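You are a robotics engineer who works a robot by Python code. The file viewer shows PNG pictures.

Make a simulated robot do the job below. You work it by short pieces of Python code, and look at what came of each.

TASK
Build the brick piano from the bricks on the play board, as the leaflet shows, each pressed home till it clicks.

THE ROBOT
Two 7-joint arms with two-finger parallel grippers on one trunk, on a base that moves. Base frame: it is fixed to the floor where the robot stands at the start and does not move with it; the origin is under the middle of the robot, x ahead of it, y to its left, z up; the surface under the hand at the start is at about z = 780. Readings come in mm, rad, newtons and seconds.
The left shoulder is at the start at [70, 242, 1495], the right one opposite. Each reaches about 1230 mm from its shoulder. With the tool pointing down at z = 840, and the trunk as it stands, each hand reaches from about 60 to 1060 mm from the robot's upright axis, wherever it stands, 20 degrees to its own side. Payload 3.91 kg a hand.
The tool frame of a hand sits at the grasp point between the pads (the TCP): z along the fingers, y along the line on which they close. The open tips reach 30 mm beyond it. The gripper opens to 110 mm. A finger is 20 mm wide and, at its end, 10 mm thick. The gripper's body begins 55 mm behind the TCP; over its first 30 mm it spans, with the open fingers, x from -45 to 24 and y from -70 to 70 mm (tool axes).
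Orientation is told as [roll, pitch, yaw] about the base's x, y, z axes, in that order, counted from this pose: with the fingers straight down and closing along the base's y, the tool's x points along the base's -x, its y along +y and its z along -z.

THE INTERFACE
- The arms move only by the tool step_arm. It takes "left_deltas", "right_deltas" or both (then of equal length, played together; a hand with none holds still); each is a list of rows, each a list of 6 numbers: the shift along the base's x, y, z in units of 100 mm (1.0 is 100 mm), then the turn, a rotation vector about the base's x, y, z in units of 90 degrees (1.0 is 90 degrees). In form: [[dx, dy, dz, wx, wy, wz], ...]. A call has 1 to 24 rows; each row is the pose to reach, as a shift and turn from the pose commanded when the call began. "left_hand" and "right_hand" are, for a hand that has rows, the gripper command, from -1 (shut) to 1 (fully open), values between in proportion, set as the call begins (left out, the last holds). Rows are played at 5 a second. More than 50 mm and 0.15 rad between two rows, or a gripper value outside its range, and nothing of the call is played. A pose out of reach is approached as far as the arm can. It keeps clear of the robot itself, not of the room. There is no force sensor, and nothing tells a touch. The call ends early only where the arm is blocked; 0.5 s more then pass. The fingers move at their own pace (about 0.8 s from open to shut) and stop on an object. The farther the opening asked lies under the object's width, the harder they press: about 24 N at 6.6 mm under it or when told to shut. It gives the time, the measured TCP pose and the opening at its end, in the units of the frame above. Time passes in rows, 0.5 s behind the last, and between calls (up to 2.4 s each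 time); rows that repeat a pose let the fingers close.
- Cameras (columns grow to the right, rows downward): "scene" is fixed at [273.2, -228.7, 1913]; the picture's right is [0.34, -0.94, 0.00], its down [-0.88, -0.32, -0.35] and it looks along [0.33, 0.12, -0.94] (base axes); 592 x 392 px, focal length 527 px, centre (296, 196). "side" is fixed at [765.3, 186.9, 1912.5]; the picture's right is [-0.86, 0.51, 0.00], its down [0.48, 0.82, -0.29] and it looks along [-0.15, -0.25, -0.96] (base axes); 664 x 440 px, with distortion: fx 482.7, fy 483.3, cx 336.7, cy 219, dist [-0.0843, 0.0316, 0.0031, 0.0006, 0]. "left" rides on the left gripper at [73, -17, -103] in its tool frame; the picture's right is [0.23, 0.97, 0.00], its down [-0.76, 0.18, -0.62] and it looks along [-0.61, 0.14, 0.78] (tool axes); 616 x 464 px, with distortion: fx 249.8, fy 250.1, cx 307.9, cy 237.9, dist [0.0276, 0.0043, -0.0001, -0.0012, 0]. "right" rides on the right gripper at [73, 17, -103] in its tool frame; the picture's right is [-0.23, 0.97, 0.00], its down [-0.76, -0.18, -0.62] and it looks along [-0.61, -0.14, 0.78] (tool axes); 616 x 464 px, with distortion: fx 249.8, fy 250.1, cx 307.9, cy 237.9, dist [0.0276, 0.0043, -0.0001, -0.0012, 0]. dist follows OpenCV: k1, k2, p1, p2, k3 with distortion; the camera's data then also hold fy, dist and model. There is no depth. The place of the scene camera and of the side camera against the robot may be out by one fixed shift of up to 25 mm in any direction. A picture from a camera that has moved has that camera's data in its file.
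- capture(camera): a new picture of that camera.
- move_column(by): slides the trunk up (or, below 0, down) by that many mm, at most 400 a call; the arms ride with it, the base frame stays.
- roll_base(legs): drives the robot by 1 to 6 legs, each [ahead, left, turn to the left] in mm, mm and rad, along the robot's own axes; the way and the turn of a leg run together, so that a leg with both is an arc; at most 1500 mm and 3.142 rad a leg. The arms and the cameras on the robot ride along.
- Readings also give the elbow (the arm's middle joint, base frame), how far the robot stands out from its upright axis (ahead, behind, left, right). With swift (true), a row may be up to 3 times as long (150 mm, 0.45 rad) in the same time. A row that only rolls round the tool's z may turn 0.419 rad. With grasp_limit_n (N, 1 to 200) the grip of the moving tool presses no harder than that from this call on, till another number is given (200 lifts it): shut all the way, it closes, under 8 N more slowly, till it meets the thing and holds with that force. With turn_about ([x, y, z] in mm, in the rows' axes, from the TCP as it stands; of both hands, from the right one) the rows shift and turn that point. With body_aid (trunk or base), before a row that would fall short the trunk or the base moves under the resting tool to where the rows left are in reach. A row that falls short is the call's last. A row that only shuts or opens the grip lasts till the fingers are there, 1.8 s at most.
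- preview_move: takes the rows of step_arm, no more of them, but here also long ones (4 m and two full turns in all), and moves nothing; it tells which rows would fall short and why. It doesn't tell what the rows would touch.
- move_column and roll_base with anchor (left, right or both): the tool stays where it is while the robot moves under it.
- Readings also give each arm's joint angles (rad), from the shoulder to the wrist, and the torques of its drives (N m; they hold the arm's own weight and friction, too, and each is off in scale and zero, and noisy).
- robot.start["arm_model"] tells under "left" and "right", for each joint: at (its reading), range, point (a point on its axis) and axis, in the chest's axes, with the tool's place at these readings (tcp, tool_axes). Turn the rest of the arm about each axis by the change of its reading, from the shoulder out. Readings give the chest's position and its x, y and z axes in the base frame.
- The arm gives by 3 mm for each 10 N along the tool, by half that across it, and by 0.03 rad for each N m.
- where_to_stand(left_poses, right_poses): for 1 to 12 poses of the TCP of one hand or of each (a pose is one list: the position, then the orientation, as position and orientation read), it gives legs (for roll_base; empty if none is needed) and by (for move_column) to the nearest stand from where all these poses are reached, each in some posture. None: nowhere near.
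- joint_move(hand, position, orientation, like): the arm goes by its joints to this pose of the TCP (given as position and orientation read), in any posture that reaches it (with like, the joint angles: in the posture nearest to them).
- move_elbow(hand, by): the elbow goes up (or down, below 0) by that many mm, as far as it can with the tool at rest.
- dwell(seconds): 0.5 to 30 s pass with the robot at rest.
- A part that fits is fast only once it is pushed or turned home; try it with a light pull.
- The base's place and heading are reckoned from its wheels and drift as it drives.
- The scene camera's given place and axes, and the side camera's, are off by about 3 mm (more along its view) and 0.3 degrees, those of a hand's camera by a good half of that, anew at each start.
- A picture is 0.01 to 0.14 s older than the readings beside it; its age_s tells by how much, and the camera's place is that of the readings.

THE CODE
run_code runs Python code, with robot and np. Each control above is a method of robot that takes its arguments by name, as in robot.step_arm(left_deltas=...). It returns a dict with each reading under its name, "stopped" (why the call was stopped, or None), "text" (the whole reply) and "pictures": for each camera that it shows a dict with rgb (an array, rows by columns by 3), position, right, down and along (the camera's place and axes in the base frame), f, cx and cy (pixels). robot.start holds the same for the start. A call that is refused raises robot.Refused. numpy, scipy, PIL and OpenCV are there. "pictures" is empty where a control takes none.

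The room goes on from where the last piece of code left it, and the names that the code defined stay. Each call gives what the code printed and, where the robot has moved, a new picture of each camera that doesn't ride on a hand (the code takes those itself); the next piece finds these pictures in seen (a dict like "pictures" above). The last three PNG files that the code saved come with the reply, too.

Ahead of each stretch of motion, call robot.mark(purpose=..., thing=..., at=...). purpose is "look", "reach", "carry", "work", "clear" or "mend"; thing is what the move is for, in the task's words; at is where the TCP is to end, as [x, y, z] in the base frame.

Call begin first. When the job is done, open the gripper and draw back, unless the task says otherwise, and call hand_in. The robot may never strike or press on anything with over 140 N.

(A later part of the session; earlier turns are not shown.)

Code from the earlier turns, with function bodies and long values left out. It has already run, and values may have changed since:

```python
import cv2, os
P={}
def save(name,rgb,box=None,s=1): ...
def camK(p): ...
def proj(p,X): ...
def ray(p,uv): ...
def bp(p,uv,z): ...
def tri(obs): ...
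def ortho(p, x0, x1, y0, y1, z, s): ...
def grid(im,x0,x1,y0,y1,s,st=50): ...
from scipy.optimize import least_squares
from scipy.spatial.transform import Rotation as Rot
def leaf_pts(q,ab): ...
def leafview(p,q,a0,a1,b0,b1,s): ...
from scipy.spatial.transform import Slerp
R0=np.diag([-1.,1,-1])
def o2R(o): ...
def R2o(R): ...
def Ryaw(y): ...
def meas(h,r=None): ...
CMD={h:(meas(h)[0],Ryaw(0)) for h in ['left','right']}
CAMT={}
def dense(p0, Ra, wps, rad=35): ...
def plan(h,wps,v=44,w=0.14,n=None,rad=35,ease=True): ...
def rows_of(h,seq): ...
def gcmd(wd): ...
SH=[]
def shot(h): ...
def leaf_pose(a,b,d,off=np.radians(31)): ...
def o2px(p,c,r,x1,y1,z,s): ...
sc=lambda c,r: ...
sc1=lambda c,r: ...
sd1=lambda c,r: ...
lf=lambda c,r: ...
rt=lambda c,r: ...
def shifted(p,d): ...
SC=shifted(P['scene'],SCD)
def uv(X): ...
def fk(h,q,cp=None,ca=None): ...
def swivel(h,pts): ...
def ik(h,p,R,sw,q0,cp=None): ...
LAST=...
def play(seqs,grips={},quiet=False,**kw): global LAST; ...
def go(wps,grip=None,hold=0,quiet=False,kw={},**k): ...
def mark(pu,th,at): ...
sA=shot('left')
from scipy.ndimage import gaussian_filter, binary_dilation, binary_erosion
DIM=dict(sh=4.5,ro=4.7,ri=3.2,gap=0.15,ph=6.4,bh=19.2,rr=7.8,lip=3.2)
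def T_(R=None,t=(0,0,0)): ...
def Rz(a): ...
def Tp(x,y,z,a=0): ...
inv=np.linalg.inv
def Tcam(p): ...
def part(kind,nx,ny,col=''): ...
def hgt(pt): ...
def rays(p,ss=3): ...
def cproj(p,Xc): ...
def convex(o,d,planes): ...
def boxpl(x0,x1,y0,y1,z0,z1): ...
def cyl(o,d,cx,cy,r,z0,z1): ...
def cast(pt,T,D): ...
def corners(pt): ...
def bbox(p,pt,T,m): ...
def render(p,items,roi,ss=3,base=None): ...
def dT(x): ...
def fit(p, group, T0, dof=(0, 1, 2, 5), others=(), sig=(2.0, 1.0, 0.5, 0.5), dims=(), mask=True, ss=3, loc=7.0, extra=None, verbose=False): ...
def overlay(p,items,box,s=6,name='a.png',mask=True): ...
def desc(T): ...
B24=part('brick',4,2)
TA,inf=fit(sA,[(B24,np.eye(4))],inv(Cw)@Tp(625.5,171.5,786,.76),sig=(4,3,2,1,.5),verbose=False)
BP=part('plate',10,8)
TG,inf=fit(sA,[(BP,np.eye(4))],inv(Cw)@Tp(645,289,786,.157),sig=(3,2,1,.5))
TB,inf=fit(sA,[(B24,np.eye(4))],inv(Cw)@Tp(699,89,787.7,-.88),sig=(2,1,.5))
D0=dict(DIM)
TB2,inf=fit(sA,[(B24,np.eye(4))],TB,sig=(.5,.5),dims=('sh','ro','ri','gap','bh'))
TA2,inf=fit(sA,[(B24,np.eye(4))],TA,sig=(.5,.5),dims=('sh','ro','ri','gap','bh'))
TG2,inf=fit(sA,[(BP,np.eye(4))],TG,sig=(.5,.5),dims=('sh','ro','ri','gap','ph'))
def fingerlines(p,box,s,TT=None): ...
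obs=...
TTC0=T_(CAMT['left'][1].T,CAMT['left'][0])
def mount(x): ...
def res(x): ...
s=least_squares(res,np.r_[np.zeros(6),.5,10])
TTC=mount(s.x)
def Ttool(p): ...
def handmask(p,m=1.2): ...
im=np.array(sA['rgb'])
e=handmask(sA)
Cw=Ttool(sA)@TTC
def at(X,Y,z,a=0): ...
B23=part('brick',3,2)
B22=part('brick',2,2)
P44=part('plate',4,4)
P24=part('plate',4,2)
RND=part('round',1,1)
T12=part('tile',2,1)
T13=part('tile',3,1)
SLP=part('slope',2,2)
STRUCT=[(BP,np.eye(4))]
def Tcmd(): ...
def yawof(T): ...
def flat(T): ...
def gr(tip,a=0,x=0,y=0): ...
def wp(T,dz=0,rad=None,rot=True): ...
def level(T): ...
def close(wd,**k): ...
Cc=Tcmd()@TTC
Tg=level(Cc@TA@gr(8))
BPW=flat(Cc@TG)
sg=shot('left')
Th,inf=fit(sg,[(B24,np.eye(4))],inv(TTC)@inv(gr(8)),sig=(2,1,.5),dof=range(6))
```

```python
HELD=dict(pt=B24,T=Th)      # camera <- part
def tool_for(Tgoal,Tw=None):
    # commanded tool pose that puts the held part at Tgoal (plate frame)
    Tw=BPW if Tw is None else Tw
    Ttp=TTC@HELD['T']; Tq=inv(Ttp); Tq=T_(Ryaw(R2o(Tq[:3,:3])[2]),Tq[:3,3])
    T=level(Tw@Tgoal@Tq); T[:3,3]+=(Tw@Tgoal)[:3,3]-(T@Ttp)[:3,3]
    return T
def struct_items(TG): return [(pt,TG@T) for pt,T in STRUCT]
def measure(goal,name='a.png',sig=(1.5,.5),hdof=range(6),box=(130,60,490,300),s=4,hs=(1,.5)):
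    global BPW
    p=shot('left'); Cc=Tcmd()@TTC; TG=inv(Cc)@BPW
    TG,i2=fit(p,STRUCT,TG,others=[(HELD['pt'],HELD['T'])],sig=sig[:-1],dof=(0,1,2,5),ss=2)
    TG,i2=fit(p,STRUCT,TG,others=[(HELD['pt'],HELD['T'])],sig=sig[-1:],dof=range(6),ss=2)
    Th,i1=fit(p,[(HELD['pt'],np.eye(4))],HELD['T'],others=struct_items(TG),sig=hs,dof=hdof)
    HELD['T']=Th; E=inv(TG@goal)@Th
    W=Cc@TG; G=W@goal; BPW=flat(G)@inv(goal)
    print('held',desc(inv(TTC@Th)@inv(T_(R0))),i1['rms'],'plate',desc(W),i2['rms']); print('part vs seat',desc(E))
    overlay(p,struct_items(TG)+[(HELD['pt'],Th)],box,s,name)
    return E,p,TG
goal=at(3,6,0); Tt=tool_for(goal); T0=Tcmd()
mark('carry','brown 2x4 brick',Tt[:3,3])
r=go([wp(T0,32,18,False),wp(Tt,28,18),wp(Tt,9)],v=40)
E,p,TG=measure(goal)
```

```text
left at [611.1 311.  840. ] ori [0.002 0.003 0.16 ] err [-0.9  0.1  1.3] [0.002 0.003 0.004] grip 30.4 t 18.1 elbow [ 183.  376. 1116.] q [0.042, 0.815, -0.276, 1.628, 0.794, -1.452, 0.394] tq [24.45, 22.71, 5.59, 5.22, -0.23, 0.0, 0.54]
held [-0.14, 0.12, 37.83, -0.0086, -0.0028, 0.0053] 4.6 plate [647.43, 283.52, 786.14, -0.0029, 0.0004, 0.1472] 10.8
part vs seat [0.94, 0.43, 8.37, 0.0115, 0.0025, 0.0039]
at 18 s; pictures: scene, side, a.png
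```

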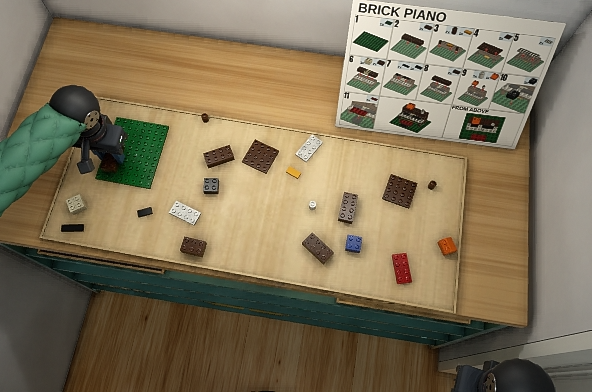

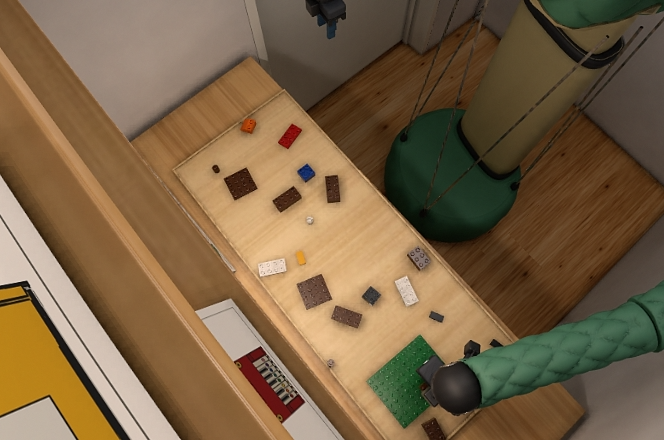

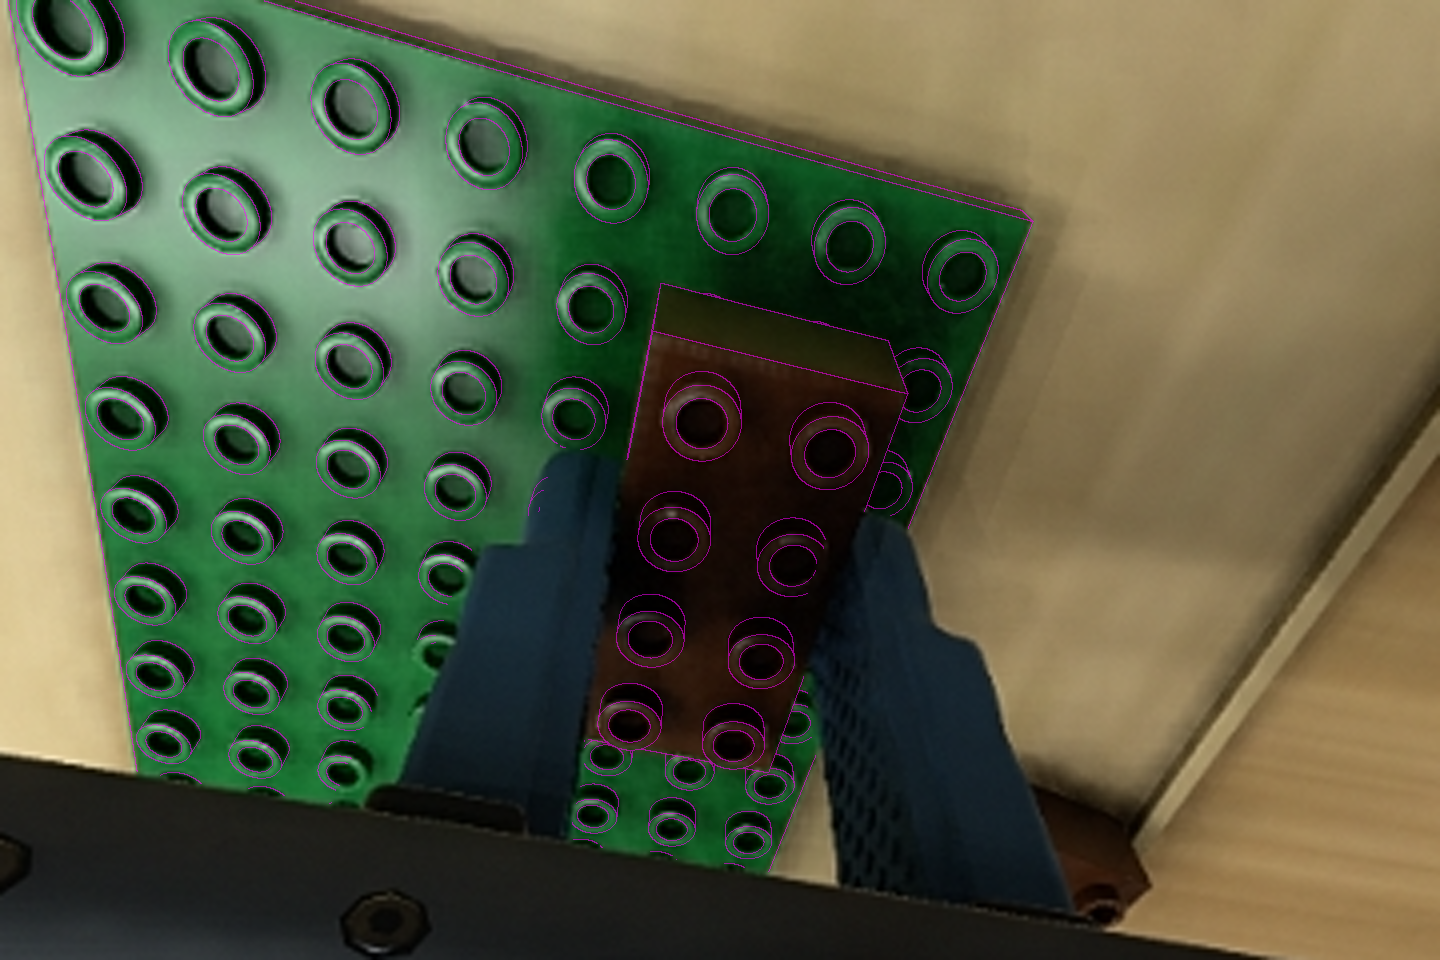

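```python
def held_constrain():
    # the pads keep the part square to the closing line: drop the tilt about the tool's x
    Ttp=TTC@HELD['T']; z=Ttp[:3,2]; a=np.arctan2(z[1],-z[2]); top=Ttp@[0,0,hgt(HELD['pt']),1]
    Rn=Rot.from_rotvec([-a,0,0]).as_matrix()@Ttp[:3,:3]; T=T_(Rn,top[:3]-Rn@[0,0,hgt(HELD['pt'])]); HELD['T']=inv(TTC)@T
held_constrain(); print(desc(inv(TTC@HELD['T'])@inv(T_(R0))))
HD=(0,1,2,4,5)
Tt=tool_for(goal); print(desc(Tt),desc(Tcmd()))
def seq_z(Tt,zs): return [(Tt[:3,3]+[0,0,z],Tt[:3,:3]) for z in zs]
mark('work','brown 2x4 brick',Tt[:3,3])
r=play({'left':seq_z(Tt,[6.5,4,1,-2,-5])})
BP0=BPW.copy()
E,p,TG=measure(goal,hdof=HD)
```

```text
[-0.14, -0.04, 37.83, -0.0, -0.0028, 0.0053]
[611.06, 310.45, 830.29, 3.1416, 0.0, -2.9891] [611.95, 310.88, 838.66, -3.1416, 0.0, -2.9852]
left at [609.3 310.7 833.7] ori [0.001 0.002 0.153] err [-1.8  0.2  8.4] [0.001 0.002 0.001] grip 30.4 t 19.3 elbow [ 183.  370. 1117.] q [0.047, 0.81, -0.283, 1.613, 0.791, -1.443, 0.38] tq [18.23, 17.05, 0.07, 0.56, -0.41, 0.83, 0.46]
held [-0.11, -0.04, 37.91, 0.0, 0.0014, 0.0073] 4.9 plate [647.15, 283.72, 782.86, 0.0031, 0.0032, 0.1525] 17.3
part vs seat [0.54, -0.04, -2.08, -0.0031, -0.0046, -0.0072]
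at 19 s; pictures: scene, side, a.png
```

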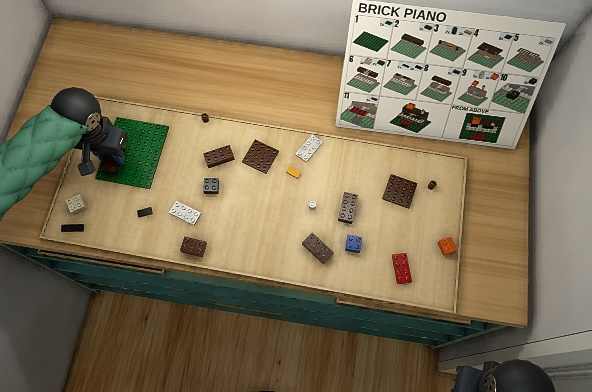

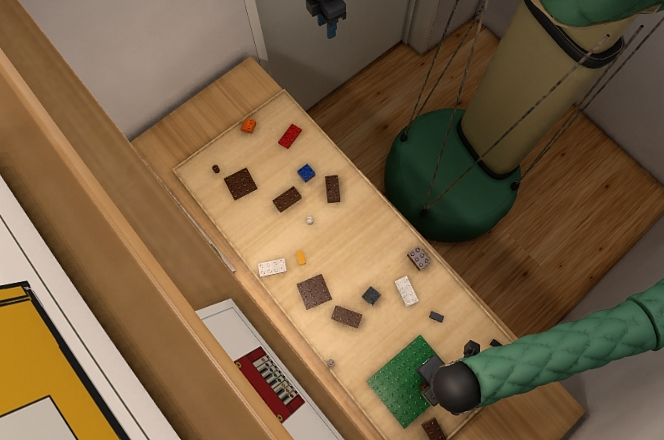

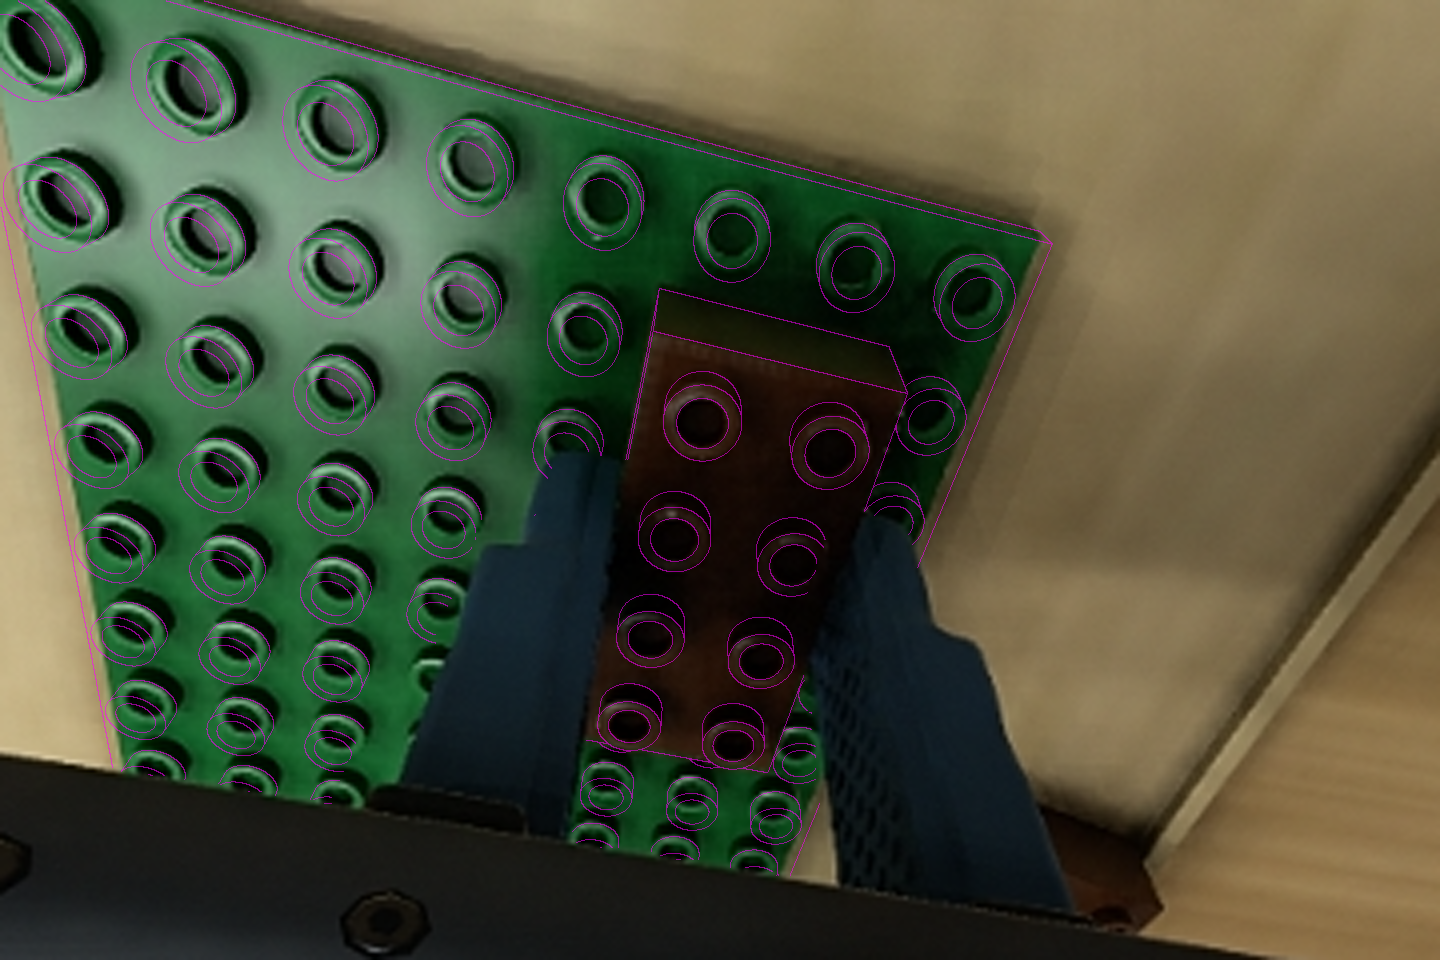

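```python
BPW=BP0.copy()
def fit_struct(p,TG,others,sig=(2,1.2,.5)):
    TG,i2=fit(p,STRUCT,TG,others=others,sig=sig[:-1],dof=(0,1,2,5),ss=2)
    for k in range(4):
        TG,i2=fit(p,STRUCT,TG,others=others,sig=sig[-1:],dof=range(6),ss=2)
        if np.abs(i2['last'][:3]).max()<0.06: break
    return TG,i2
def check(goal,z0=0.5,name='a.png',hdof=HD,box=(130,60,490,300),s=4,p=None):
    p=p or shot('left'); TG=inv(Tcmd()@TTC)@BPW
    E=inv(TG@goal)@HELD['T']; TG=TG@Tp(0,0,E[2,3]-z0)
    TG,i2=fit_struct(p,TG,[(HELD['pt'],HELD['T'])])
    Th,i1=fit(p,[(HELD['pt'],np.eye(4))],HELD['T'],others=struct_items(TG),sig=(1,.5),dof=hdof)
    HELD['T']=Th; E=inv(TG@goal)@Th
    print('held',desc(inv(TTC@Th)@inv(T_(R0))),i1['rms'],'plate',desc(Tcmd()@TTC@TG),i2['rms']); print('part vs seat',desc(E))
    overlay(p,struct_items(TG)+[(HELD['pt'],Th)],box,s,name)
    return E,p,TG
E,p,TG=check(goal,2,p=p)
```

```text
held [-0.08, -0.05, 37.83, 0.0, -0.0003, 0.0062] 4.2 plate [647.24, 283.58, 778.5, -0.0043, 0.0008, 0.1494] 10.0
part vs seat [0.29, -0.03, 2.67, 0.0043, -0.0005, -0.0031]
at 19 s; pictures: a.png
```

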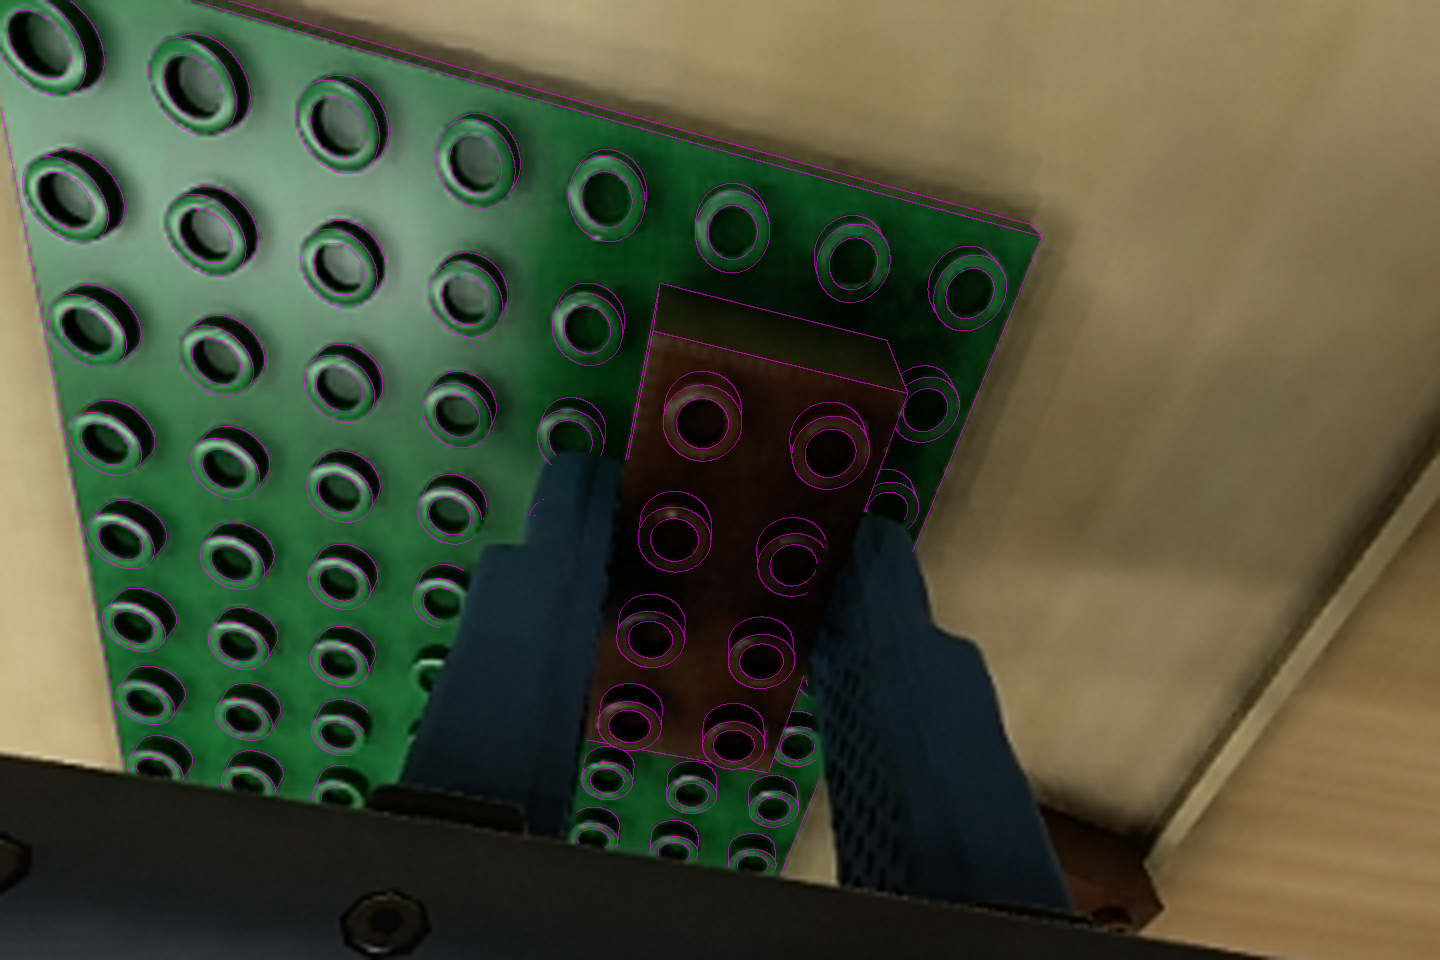

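```python
r=play({'left':seq_z(Tt,[-8,-11])})
E,p,TG=check(goal,1.2)
```

```text
left at [609.6 310.5 831. ] ori [0.001 0.002 0.153] err [-1.5  0.  11.7] [0.001 0.002 0.001] grip 30.5 t 19.9 elbow [ 184.  372. 1115.] q [0.049, 0.806, -0.284, 1.604, 0.791, -1.44, 0.375] tq [14.34, 15.06, 0.11, -1.04, -0.54, 1.14, 0.46]
held [-0.08, -0.1, 37.69, 0.0, -0.002, 0.0061] 3.8 plate [647.2, 283.56, 775.56, -0.0027, -0.0005, 0.1494] 9.5
part vs seat [0.27, 0.05, -0.26, 0.0027, 0.0025, -0.0029]
at 20 s; pictures: scene, side, a.png
```

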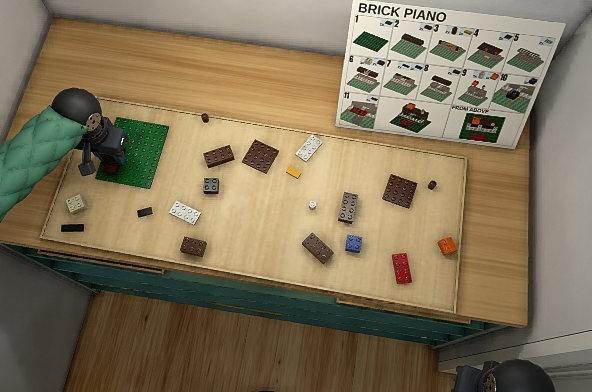

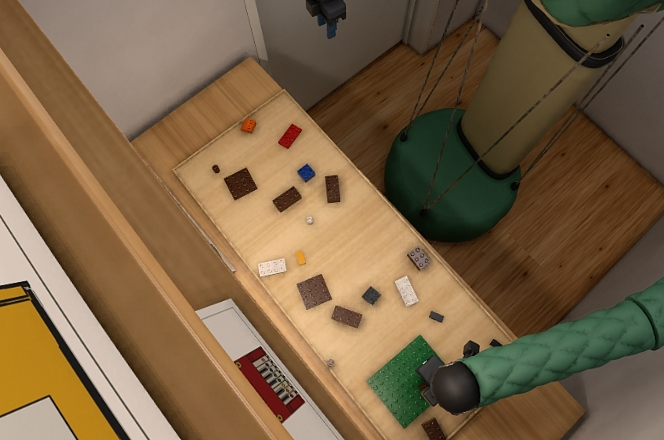

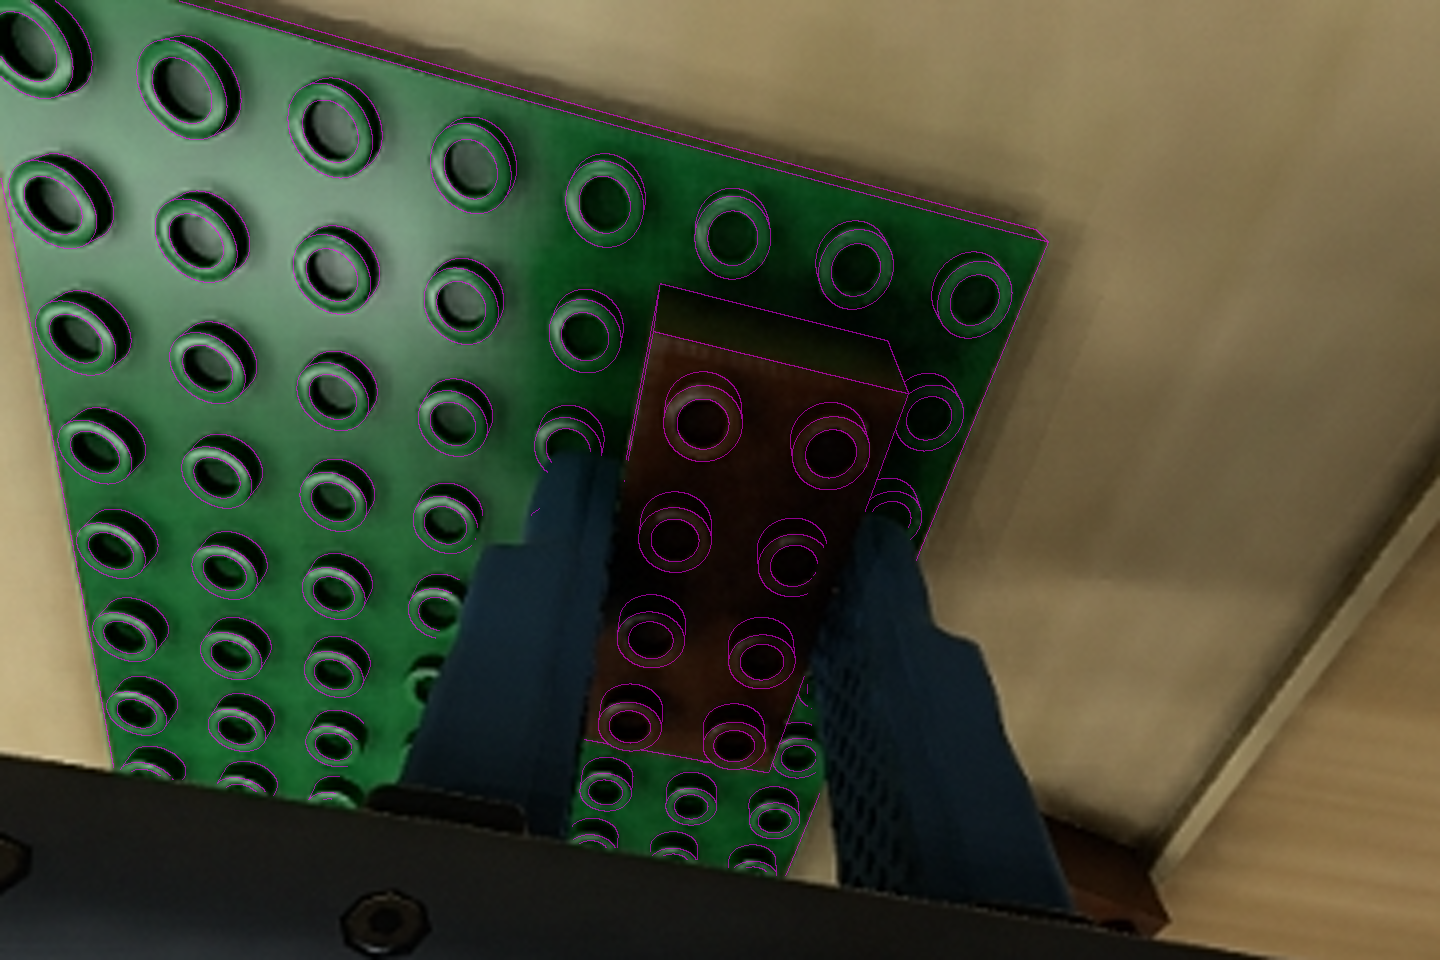

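```python
STRUCT.append((B24,goal))
def jac(h,q):
    p,R,_=fk(h,q); J=np.zeros((6,7))
    for i in range(7):
        d=np.zeros(7); d[i]=1e-4; a,b,_=fk(h,q+d); J[:,i]=np.r_[(a-p)/1000,Rot.from_matrix(b@R.T).as_rotvec()]/1e-4
    return p,R,J
def simik(h,q,pt,Rt,n=15,W=np.ones(7)):
    q=np.array(q,float)
    for k in range(n,0,-1):
        p,R,J=jac(h,q); e=np.r_[(pt-p)/1000,Rot.from_matrix(Rt@R.T).as_rotvec()]/k
        q=q+np.linalg.pinv(J*W)@e*W
    return q
data=[('right',[0.565,0.979,-0.668,1.799,1.084,-1.658,0.553],[0.714,0.628,-0.742,1.379,0.637,-0.817,0.094]),
('right',[0.714,0.628,-0.742,1.379,0.637,-0.817,0.094],[0.536,0.698,-0.791,1.44,0.588,-0.693,0.098]),
('left',[0.412,0.454,-0.342,1.768,0.586,-1.983,0.475],[0.07,0.592,-0.246,1.758,0.592,-1.655,1.07]),
('left',[0.07,0.592,-0.246,1.758,0.592,-1.655,1.07],[0.075,0.572,-0.278,1.688,0.571,-1.59,1.023]),
('left',[0.072,0.572,-0.278,1.691,0.567,-1.585,1.023],[0.042,0.815,-0.276,1.628,0.794,-1.452,0.394])]
for h,a,b in data:
    p,R,pts=fk(h,b); q=simik(h,a,p,R)
    print(h,[round(np.degrees(swivel(h,fk(h,x)[2])),1) for x in (a,b,q)],q.round(2),b)
```

```text
right [np.float64(68.6), np.float64(56.1), np.float64(56.6)] [ 0.72  0.63 -0.75  1.38  0.64 -0.81  0.1 ] [0.714, 0.628, -0.742, 1.379, 0.637, -0.817, 0.094]
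right [np.float64(56.1), np.float64(62.6), np.float64(61.8)] [ 0.53  0.69 -0.78  1.44  0.59 -0.7   0.09] [0.536, 0.698, -0.791, 1.44, 0.588, -0.693, 0.098]
left [np.float64(33.3), np.float64(44.2), np.float64(31.1)] [ 0.04  0.43 -0.08  1.76  0.43 -1.74  0.91] [0.07, 0.592, -0.246, 1.758, 0.592, -1.655, 1.07]
left [np.float64(44.2), np.float64(44.2), np.float64(44.3)] [ 0.08  0.57 -0.28  1.69  0.57 -1.59  1.02] [0.075, 0.572, -0.278, 1.688, 0.571, -1.59, 1.023]
left [np.float64(44.2), np.float64(62.4), np.float64(62.7)] [ 0.04  0.82 -0.28  1.63  0.8  -1.45  0.4 ] [0.042, 0.815, -0.276, 1.628, 0.794, -1.452, 0.394]
at 20 s; pictures: none, as the robot has not moved
```

```python
init=dict(A=(B24,625.5,171.5,.72),B=(B24,699,96,-.88),I=(RND,778,165,0),J=(RND,796,-380,0),Y=(T12,722,-77,-1.72),G=(P44,733,7,-.12),H=(P44,761,-317,-.02),K=(P24,549,115,1.47),L=(P24,792,-91,-.32),
 E=(B23,664,399,1.52),Z=(B22,486,347,.78),F=(B23,485,65,1.68),t2=(T12,521,199,-.98),t3=(T13,435,332,-1.24),C=(B24,681,-218,.12),D=(B24,571,-186,1.1),W=(RND,659,-143,0),O=(SLP,669,-445,.69),N=(B22,626,83,.3),R=(P24,592,-368,.42),U=(B22,606,-254,.12))
PW={}; Cs=Tcam(SC); items=[]
for k,(pt,x,y,a) in init.items():
    T,inf=fit(SC,[(pt,np.eye(4))],inv(Cs)@Tp(x,y,786.5,a),dof=(0,1) if pt is RND else (0,1,5),sig=(1,.5),mask=False,loc=12,ss=4)
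    PW[k]=Cs@T; items.append((pt,T)); print(k,desc(PW[k]),inf['rms'])
overlay(SC,items,(50,100,470,300),4,mask=False)
```

```text
A [625.64, 172.75, 786.5, 0.0, 0.0, 0.7282] 11.8
B [699.68, 96.91, 786.5, 0.0, 0.0, -0.8694] 14.4
I [780.79, 165.94, 786.5, 0.0, 0.0, -0.0] 18.6
J [796.97, -381.04, 786.5, 0.0, 0.0, -0.0] 14.7
Y [722.77, -76.52, 786.5, 0.0, 0.0, -1.7776] 10.0
G [734.77, 8.8, 786.5, 0.0, 0.0, -0.13] 14.7
H [761.31, -316.89, 786.5, -0.0, 0.0, -0.0261] 14.1
K [549.91, 116.28, 786.5, 0.0, 0.0, 1.4519] 14.1
L [791.98, -89.86, 786.5, 0.0, 0.0, -0.3158] 18.3
E [662.61, 402.16, 786.5, 0.0, 0.0, 1.5112] 10.4
Z [484.9, 348.28, 786.5, 0.0, 0.0, 0.8097] 12.6
F [484.18, 66.23, 786.5, 0.0, 0.0, 1.6826] 12.7
t2 [521.54, 200.92, 786.5, 0.0, 0.0, -0.9414] 12.1
t3 [434.82, 333.92, 786.5, 0.0, 0.0, -1.1985] 9.5
C [681.53, -219.31, 786.5, 0.0, 0.0, 0.1126] 16.4
D [571.91, -186.2, 786.5, 0.0, 0.0, 1.1447] 14.1
W [659.88, -143.77, 786.5, 0.0, 0.0, -0.0] 10.4
O [671.56, -449.3, 786.5, 0.0, 0.0, 0.6299] 14.4
N [626.75, 85.09, 786.5, 0.0, 0.0, 0.3344] 15.3
R [592.63, -369.32, 786.5, 0.0, 0.0, 0.4646] 12.3
U [607.32, -256.1, 786.5, 0.0, 0.0, 0.1627] 15.1
at 20 s; pictures: a.png
```

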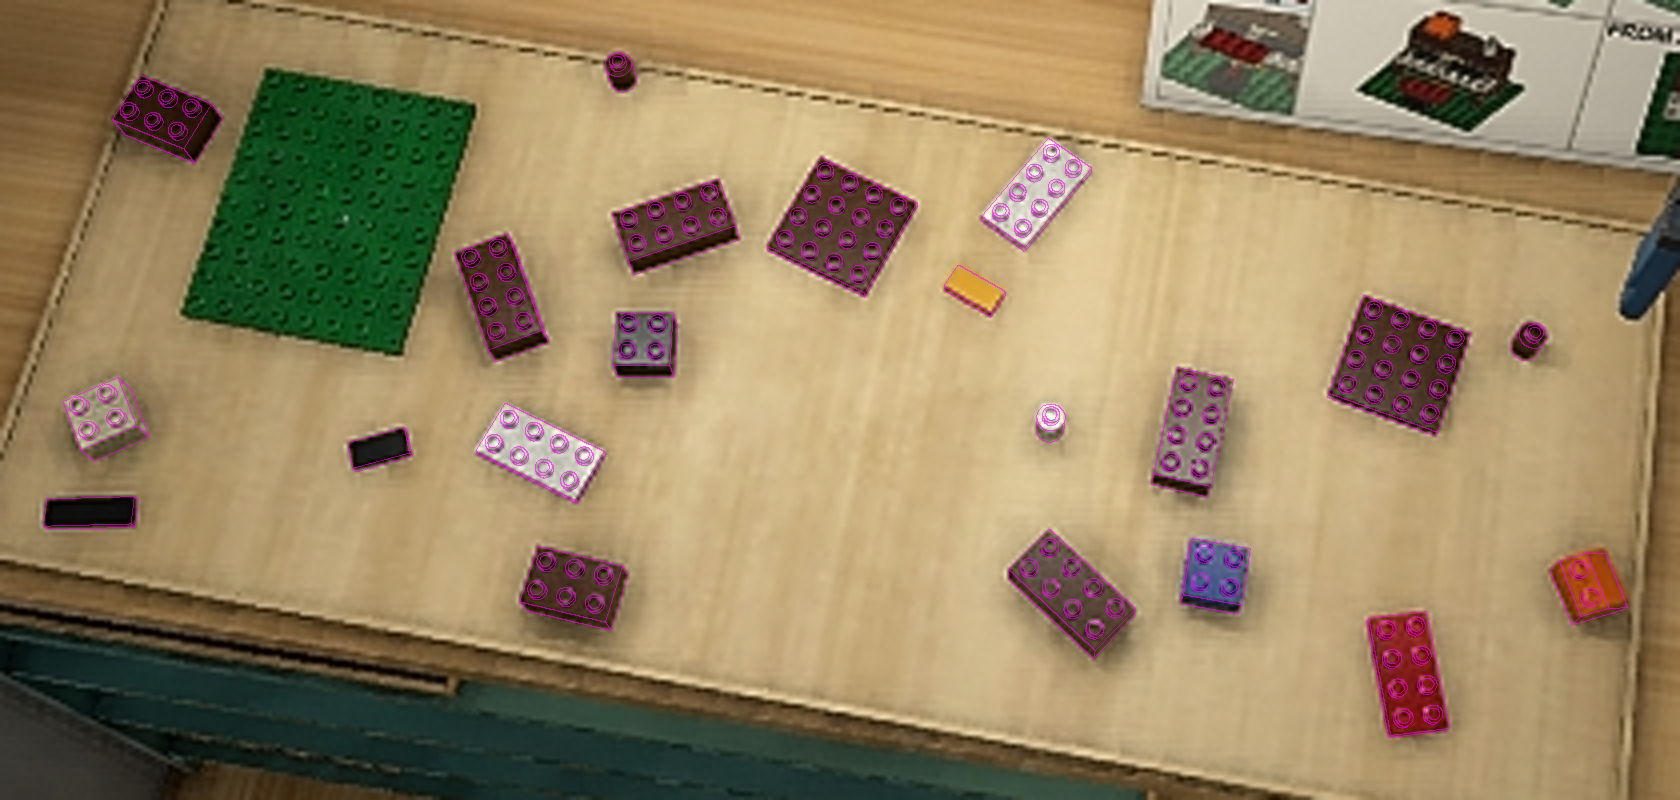

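```python
PC={k:Tp(T[0,3]+2.5,T[1,3]-5.8,785.7,yawof(T)) for k,T in PW.items()}; PT={k:v[0] for k,v in init.items()}
H2=np.pi/2
for k in 'IJW': PC[k]=Tp(*PC[k][:3,3],0.15)
# name: (seat, tool yaw in the part's frame)
PLAN=dict(B=(at(7,6,0),0),I=(at(1.5,3.5,0),0),J=(at(8.5,3.5,0),0),Y=(at(5,4.5,0),H2),G=(at(3,5,19.2),0),H=(at(7,5,19.2),0),K=(at(3,4,25.6),0),L=(at(7,4,25.6),0),
 E=(at(2.5,6,25.6),0),Z=(at(5,6,25.6),0),F=(at(7.5,6,25.6),0),t2=(at(3,4.5,32),H2),t3=(at(6.5,4.5,32),H2),C=(at(3,6,44.8),0),D=(at(7,6,44.8),0),W=(at(7.5,5.5,64),0),O=(at(3,6,64),H2),N=(at(5,1,0),H2),R=(at(5,1,19.2),0))
qn=np.array(LAST['left_joint angles']); p,R,pts=fk('left',qn); off=p-meas('left')[0]
for sw in (None,45):
    q=qn if sw is None else ik('left',p,R,np.radians(sw),qn)[0]
    print('start',sw,fk('left',q)[2][3].round())
    for k,(g,a) in PLAN.items():
        o=[]
        for T in (PC[k]@gr(8,a),BPW@g@gr(8,a)):
            q=simik('left',q,T[:3,3]+off+[0,0,25],T[:3,:3],n=20); pts=fk('left',q)[2]
            o.append((int(np.degrees(swivel('left',pts))),uv(pts[3])[0].astype(int).tolist(),q[[1,5,6]].round(2).tolist()))
        print(k,o)
```

```text
start None [ 117.  395. 1115.]
B [(55, [303, 279, 1097], [0.66, -1.52, -0.34]), (57, [233, 348, 1114], [0.77, -1.5, 0.32])]
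I [(45, [331, 224, 1080], [0.54, -1.56, 0.42]), (61, [168, 373, 1114], [0.81, -1.5, 0.46])]
J [(22, [383, -139, 1083], [-0.12, -1.57, 0.84]), (54, [259, 320, 1103], [0.72, -1.52, 0.34])]
Y [(38, [324, 139, 1041], [0.38, -1.64, 0.4]), (29, [180, 215, 1011], [0.43, -1.72, 1.64])]
G [(41, [317, 182, 1052], [0.45, -1.62, 0.38]), (61, [183, 377, 1122], [0.82, -1.52, 0.41])]
H [(26, [365, -63, 1051], [0.02, -1.63, 0.69]), (57, [236, 348, 1115], [0.77, -1.53, 0.35])]
K [(30, [93, 204, 993], [0.4, -1.74, 1.69]), (60, [188, 375, 1122], [0.82, -1.53, 0.44])]
L [(39, [377, 99, 1065], [0.32, -1.59, 0.25]), (56, [240, 345, 1115], [0.77, -1.55, 0.38])]
E [(42, [214, 297, 1066], [0.62, -1.59, 1.41]), (63, [174, 390, 1133], [0.85, -1.51, 0.41])]
Z [(63, [53, 394, 1121], [0.79, -1.47, 0.97]), (60, [208, 373, 1127], [0.82, -1.52, 0.37])]
F [(23, [25, 171, 982], [0.31, -1.77, 1.93]), (58, [242, 356, 1126], [0.8, -1.52, 0.34])]
t2 [(54, [102, 346, 1078], [0.71, -1.56, 1.0]), (36, [155, 260, 1027], [0.52, -1.75, 1.74])]
t3 [(74, [26, 433, 1168], [0.89, -1.37, 0.64]), (34, [208, 247, 1035], [0.51, -1.73, 1.72])]
C [(32, [321, 61, 1023], [0.23, -1.68, 0.88]), (69, [197, 417, 1173], [0.95, -1.46, 0.48])]
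D [(18, [182, 72, 971], [0.2, -1.79, 1.79]), (64, [245, 385, 1158], [0.88, -1.49, 0.4])]
W [(36, [298, 128, 1024], [0.35, -1.68, 0.88]), (63, [254, 383, 1160], [0.88, -1.53, 0.42])]
O [(-6, [222, -213, 1024], [-0.32, -1.69, 2.78]), (40, [158, 296, 1050], [0.6, -1.76, 1.77])]
N [(24, [162, 153, 984], [0.32, -1.76, 2.12]), (36, [190, 241, 1026], [0.5, -1.69, 1.82])]
R [(22, [274, -31, 998], [0.06, -1.74, 1.38]), (65, [246, 374, 1146], [0.86, -1.47, 0.56])]
start 45 [ 103.  316. 1049.]
B [(44, [273, 237, 1055], [0.55, -1.61, -0.45]), (42, [216, 282, 1057], [0.6, -1.62, 0.17])]
I [(31, [310, 167, 1043], [0.4, -1.64, 0.29]), (43, [137, 293, 1044], [0.59, -1.65, 0.27])]
J [(9, [349, -173, 1071], [-0.2, -1.59, 0.73]), (39, [241, 257, 1052], [0.55, -1.63, 0.2])]
Y [(26, [285, 87, 1009], [0.25, -1.71, 0.26]), (11, [189, 113, 980], [0.22, -1.79, 1.42])]
G [(29, [284, 127, 1017], [0.32, -1.69, 0.24]), (44, [158, 300, 1053], [0.61, -1.67, 0.24])]
H [(13, [326, -102, 1034], [-0.07, -1.67, 0.56]), (41, [218, 281, 1057], [0.6, -1.66, 0.2])]
K [(10, [67, 73, 958], [0.13, -1.82, 1.4]), (44, [161, 299, 1053], [0.61, -1.68, 0.27])]
L [(27, [346, 57, 1037], [0.22, -1.65, 0.14]), (41, [221, 280, 1058], [0.6, -1.67, 0.23])]
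E [(23, [221, 205, 1018], [0.41, -1.69, 1.21]), (46, [150, 316, 1062], [0.65, -1.66, 0.24])]
Z [(42, [30, 281, 1031], [0.51, -1.66, 0.72]), (44, [188, 305, 1064], [0.64, -1.66, 0.22])]
F [(3, [-6, 28, 958], [0.02, -1.82, 1.61]), (43, [225, 294, 1068], [0.63, -1.65, 0.2])]
t2 [(35, [60, 240, 1008], [0.45, -1.71, 0.76]), (15, [160, 135, 979], [0.26, -1.85, 1.47])]
t3 [(53, [-16, 332, 1072], [0.6, -1.58, 0.41]), (14, [213, 135, 992], [0.28, -1.83, 1.47])]
C [(17, [263, 4, 992], [0.1, -1.75, 0.7]), (49, [162, 337, 1081], [0.7, -1.66, 0.29])]
D [(0, [106, -31, 956], [-0.02, -1.82, 1.51]), (46, [221, 314, 1081], [0.67, -1.66, 0.24])]
W [(20, [238, 62, 986], [0.2, -1.76, 0.69]), (45, [231, 311, 1083], [0.67, -1.69, 0.25])]
O [(-26, [166, -284, 1047], [-0.49, -1.64, 2.58]), (19, [164, 170, 990], [0.33, -1.9, 1.5])]
N [(3, [137, 21, 959], [0.05, -1.82, 1.83]), (15, [183, 122, 981], [0.25, -1.78, 1.56])]
R [(5, [197, -88, 978], [-0.08, -1.78, 1.17]), (47, [207, 301, 1067], [0.64, -1.64, 0.38])]
at 20 s; pictures: none, as the robot has not moved
```

```python
def elbow_ok(seq,lim=395):
    q=np.array(LAST['left_joint angles']); off=fk('left',q)[0]-meas('left')[0]; mx=-1e9
    for p,R in seq:
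        q=simik('left',q,p+off,R,n=2); mx=max(mx,uv(fk('left',q)[2][3])[0,1])
    if mx>lim: raise RuntimeError('elbow would reach %d'%mx)
    return mx
def go(wps,grip=None,pre=0,hold=0,quiet=False,kw={},**k):
    s=plan('left',wps,**k); s=[CMD['left']]*pre+s+[s[-1]]*hold; elbow_ok(s)
    return play({'left':s},{} if grip is None else {'left':grip},quiet,**kw)
def hover_pose(k,x=0,y=0):
    pt=PT[k]; return level(PC[k]@gr(hgt(pt)+26,PLAN[k][1],x,y))
def locate(k,name='a.png',dof=None,sig=(3,2,1,.5),box=(200,70,420,270),s=5):
    p=shot('left'); Cc=Tcmd()@TTC; pt=PT[k]; dof=dof or ((0,1) if pt is RND else ((0,1,5) if pt['kind']=='tile' else (0,1,2,5)))
    T,inf=fit(p,[(pt,np.eye(4))],inv(Cc)@PC[k],dof=[d for d in dof if d!=2],sig=sig[:2],loc=14)
    T,inf=fit(p,[(pt,np.eye(4))],T,dof=dof,sig=sig[2:])
    print(k,'was',desc(PC[k]),'now',desc(Cc@T),inf['rms'],inf['sd'].round(2)); PC[k]=flat(Cc@T)
    overlay(p,[(pt,T)],box,s,name); return p,T
mark('clear','brown 2x4 brick',Tt[:3,3]+[0,0,30])
r=play({'left':seq_z(Tt,[-5,0])},quiet=True)
Hh=hover_pose('B'); T0=Tcmd()
mark('reach','second brown 2x4 brick',(PC['B']@gr(8))[:3,3])
r=go([wp(T0,36,14,False),wp(Hh)],grip=52,pre=1)
r=robot.move_elbow(hand='left',by=-38); LAST=r; print(r['left_position'],r['left_orientation'],r['left_elbow'],r['left_joint angles'],r['stopped'],r['clock'])
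p,T=locate('B')
```

```text
left at [701.   91.4 862.5] ori [-0.001  0.001 -0.867] err [-1.2  0.3  1.6] [0.    0.001 0.002] grip 51.4 t 24.4 elbow [ 307.  283. 1099.] q [0.379, 0.675, -0.674, 1.627, 0.75, -1.536, -0.319] tq [37.64, 12.32, 4.38, 4.64, -0.21, -0.07, 0.3]
[700.8, 91.3, 862.5] [-0.001, 0.001, -0.867] [237.3, 292.4, 1064.3] [0.298, 0.579, -0.511, 1.627, 0.644, -1.614, -0.414] None 25.4
B was [702.18, 91.11, 785.7, 0.0, 0.0, -0.8694] now [702.38, 91.18, 786.31, -0.0, 0.0, -0.8744] 9.2 [0.02 0.01 0.04 0.  ]
at 25 s; pictures: scene, side, a.png
```

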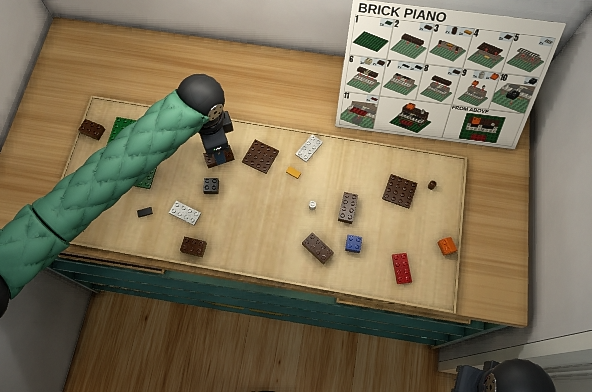

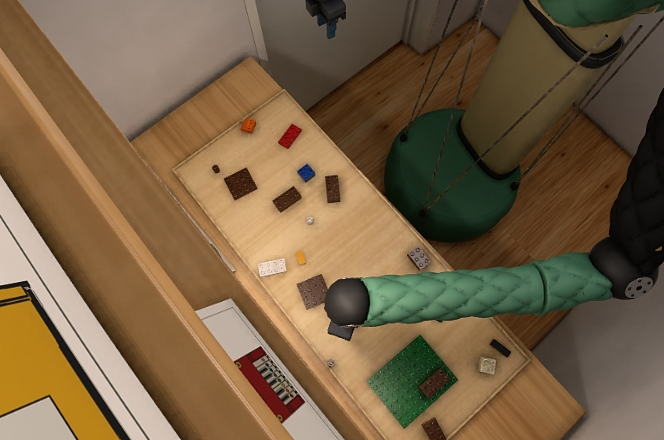

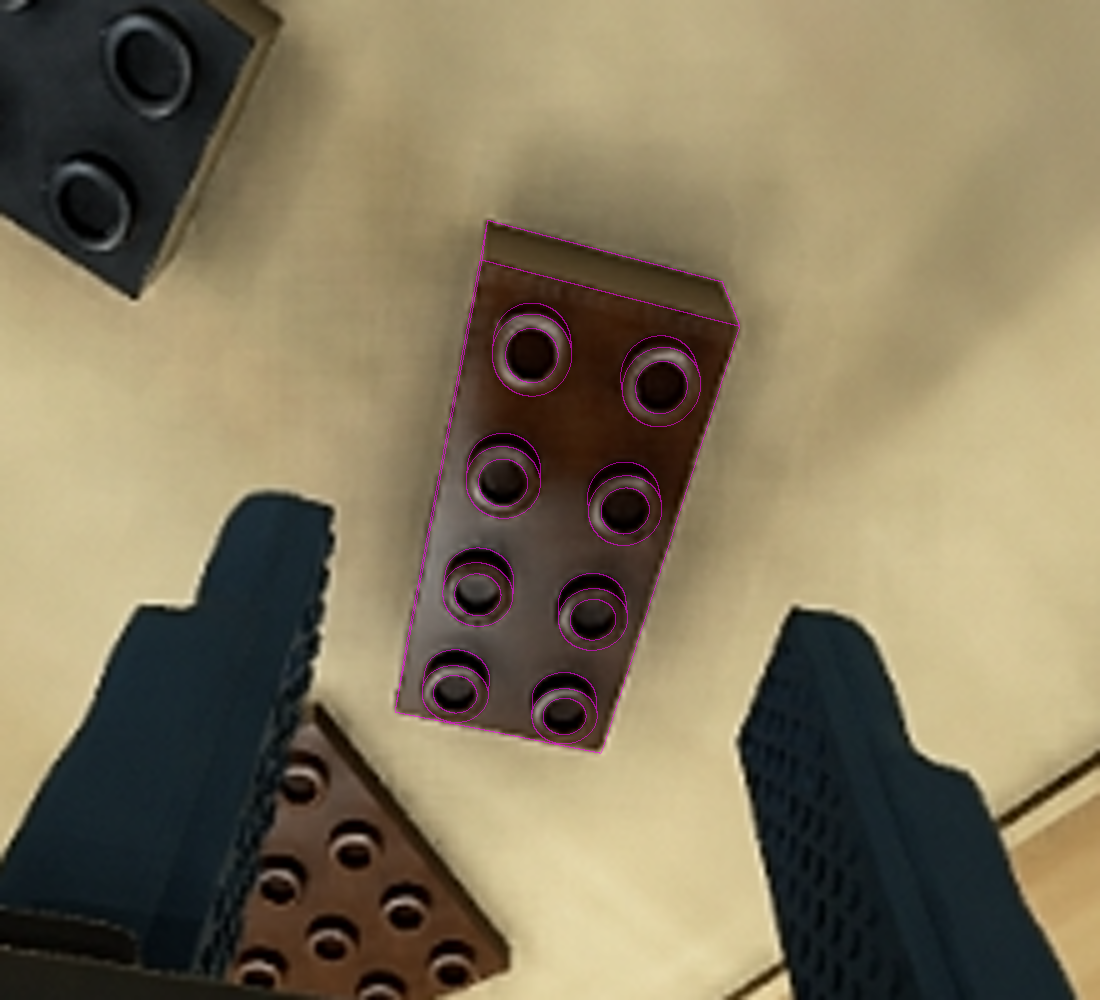

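```python
LOOSE=[k for k in PC if k!='A']
def edgepts(x0,x1,y0,y1,z0,z1,st=3):
    xs=np.linspace(x0,x1,int((x1-x0)/st)+2); ys=np.linspace(y0,y1,int((y1-y0)/st)+2); zs=np.linspace(z0,z1,int((z1-z0)/st)+2)
    G=np.stack(np.meshgrid(xs,ys,zs,indexing='ij'),-1); m=np.zeros(G.shape[:3],bool); m[[0,-1]]=True; m[:,[0,-1]]=True; m[:,:,[0,-1]]=True
    return G[m]
def sdf(pt,X):
    h=hgt(pt); a=pt['nx']*8-.2; b=pt['ny']*8-.2
    def comb(dr,z,z0,z1):
        dz=np.abs(z-(z0+z1)/2)-(z1-z0)/2; return np.hypot(np.maximum(dr,0),np.maximum(dz,0))+np.minimum(np.maximum(dr,dz),0)
    if pt['kind']=='round': dr=np.hypot(X[:,0],X[:,1])-7.8
    else:
        dx=np.abs(X[:,0])-a; dy=np.abs(X[:,1])-b; dr=np.hypot(np.maximum(dx,0),np.maximum(dy,0))+np.minimum(np.maximum(dx,dy),0)
    d=comb(dr,X[:,2],0,h)
    if pt['kind']!='tile':
        nx,ny=pt['nx'],pt['ny']; cx=(np.clip(np.floor(X[:,0]/16+nx/2),0,nx-1)+.5-nx/2)*16; cy=(np.clip(np.floor(X[:,1]/16+ny/2),1 if pt['kind']=='slope' else 0,ny-1)+.5-ny/2)*16
        d=np.minimum(d,comb(np.hypot(X[:,0]-cx,X[:,1]-cy)-4.7,X[:,2],h,h+4.5))
    return d
def clearance(seq,g,held=None,skip=()):
    pts=[]
    for s in (1,-1):
        for bx in [(-10,10,g/2,g/2+10,8,30),(-10,10,g/2,g/2+16,-20,8),(-10,10,g/2,g/2+19,-55,-20)]: pts.append(edgepts(*bx)*[1,s,1])
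    pts.append(edgepts(-45,24,-70,70,-60,-55,8)); F=np.concatenate(pts); sets={'finger':F}
    if held:
        pt=HELD['pt']; a,b=pt['nx']*8-.2,pt['ny']*8-.2; Tt_=TTC@HELD['T']; sets['part']=edgepts(-a,a,-b,b,0,hgt(pt))@Tt_[:3,:3].T+Tt_[:3,3]
    obs=[(k,PT[k],PC[k]) for k in LOOSE if k not in skip]+[('S%d'%i,pt,BPW@T) for i,(pt,T) in enumerate(STRUCT)]
    best={n:(99,None) for n in sets}; prev=CMD['left']
    for j,cur in enumerate(seq):
        sl=Slerp([0,1],Rot.from_matrix([prev[1],cur[1]]))
        for t in (.2,.4,.6,.8,1):
            p=prev[0]+(cur[0]-prev[0])*t; R=sl(t).as_matrix()
            for k,pt,T in obs:
                if np.linalg.norm(T[:2,3]-p[:2])>90+pt['nx']*12: continue
                for n,X in sets.items():
                    d=sdf(pt,(X@R.T+p-T[:3,3])@T[:3,:3]).min()
                    if d<best[n][0]: best[n]=(round(float(d),1),k,j)
        prev=cur
    return best
def run(wps,grip=None,pre=0,held=False,skip=(),minc=1.0,g=None,**k):
    s=plan('left',wps,**k); gw=g or grip or LAST['left_grip_width']; c=clearance(s,gw,held,skip); e=elbow_ok(s); print(len(s),'rows, clearance',c,'elbow',e)
    if min(v[0] for v in c.values())<minc: raise RuntimeError('too close')
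    return play({'left':[CMD['left']]*pre+s},{} if grip is None else {'left':grip})
def hdof(k): return (0,1,2,4,5) if PLAN[k][1]==0 else (0,1,2,3,5)
def grasp(k,tip,wd,x=0,y=0,name='b.png',**kw):
    G=gr(tip,PLAN[k][1],x,y); Tg=level(PC[k]@G); dz=Tcmd()[2,3]-Tg[2,3]
    run([wp(Tg,dz*.55,8),wp(Tg)],v=20,skip=(k,))
    close(wd,**kw); p=shot('left'); pt=PT[k]
    dof=(0,1,2) if pt is RND else hdof(k)
    if pt['kind']=='tile': dof=(0,1,5)
    Th,inf=fit(p,[(pt,np.eye(4))],inv(TTC)@inv(G),sig=(1.5,.5),dof=dof); HELD.update(pt=pt,T=Th,k=k); LOOSE.remove(k)
    print('in hand',desc(inv(TTC@Th)@inv(T_(R0))),inf['rms']); overlay(p,[(pt,Th)],(220,110,400,290),5,name); return p
def carry(k,name,zc,away=(0,0),zh=9,zl=None,rad=16,**kw):
    goal=PLAN[k][0]; Tt=tool_for(goal); Ta=tool_for(Tp(away[0],away[1],0)@goal); T0=Tcmd()
    mark('carry',name,Tt[:3,3]); zl=zl or max(Ta[2,3]+zc-T0[2,3],36)
    run([wp(T0,zl,24,False),wp(Ta,zc,rad),wp(Ta,zh)],held=True,**kw)
grasp('B',8,22)
carry('B','second brown 2x4 brick',36,(3,0),rad=10)
goal=PLAN['B'][0]
E,p,TG=measure(goal,hdof=hdof('B'))
```

```text
2 rows, clearance {'finger': (18.7, 'N', 1)} elbow 247.0
left at [700.1  91.8 825.5] ori [-0.001  0.001 -0.867] err [-2.3  0.6  1.2] [0.    0.001 0.007] grip 51.4 t 26.3 elbow [ 276.  242. 1055.] q [0.291, 0.564, -0.527, 1.566, 0.625, -1.555, -0.431] tq [36.68, 11.0, 2.65, 5.64, -0.3, -0.12, 0.56]
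left at [700.6  91.7 825.9] ori [-0.001  0.002 -0.878] err [-1.8  0.5  1.6] [ 0.001  0.002 -0.004] grip 30.7 t 26.9 elbow [ 276.  243. 1058.] q [0.293, 0.564, -0.531, 1.564, 0.627, -1.555, -0.44] tq [36.09, 10.87, 3.07, 4.58, -0.34, 0.14, 0.47]
in hand [-1.09, -0.1, 38.34, 0.0, 0.0003, -0.0031] 7.9
10 rows, clearance {'finger': (12.8, 'S0', 9), 'part': (3.4, 'S1', 9)} elbow 295.0
left at [675.4 322.6 840.3] ori [0.    0.004 0.142] err [-0.9  2.5  0.5] [-0.001  0.004 -0.002] grip 30.7 t 29.5 elbow [ 217.  289. 1061.] q [0.148, 0.618, -0.115, 1.484, 0.621, -1.578, 0.187] tq [30.47, 19.07, 3.23, 6.66, -0.24, 0.06, 0.41]
held [-0.95, -0.03, 38.36, 0.0, 0.0036, -0.0017] 4.1 plate [647.28, 283.02, 786.51, -0.0026, -0.0001, 0.1504] 9.3
part vs seat [3.32, 0.27, 8.62, 0.0026, -0.0035, -0.0046]
at 30 s; pictures: scene, side, b.png, a.png
```

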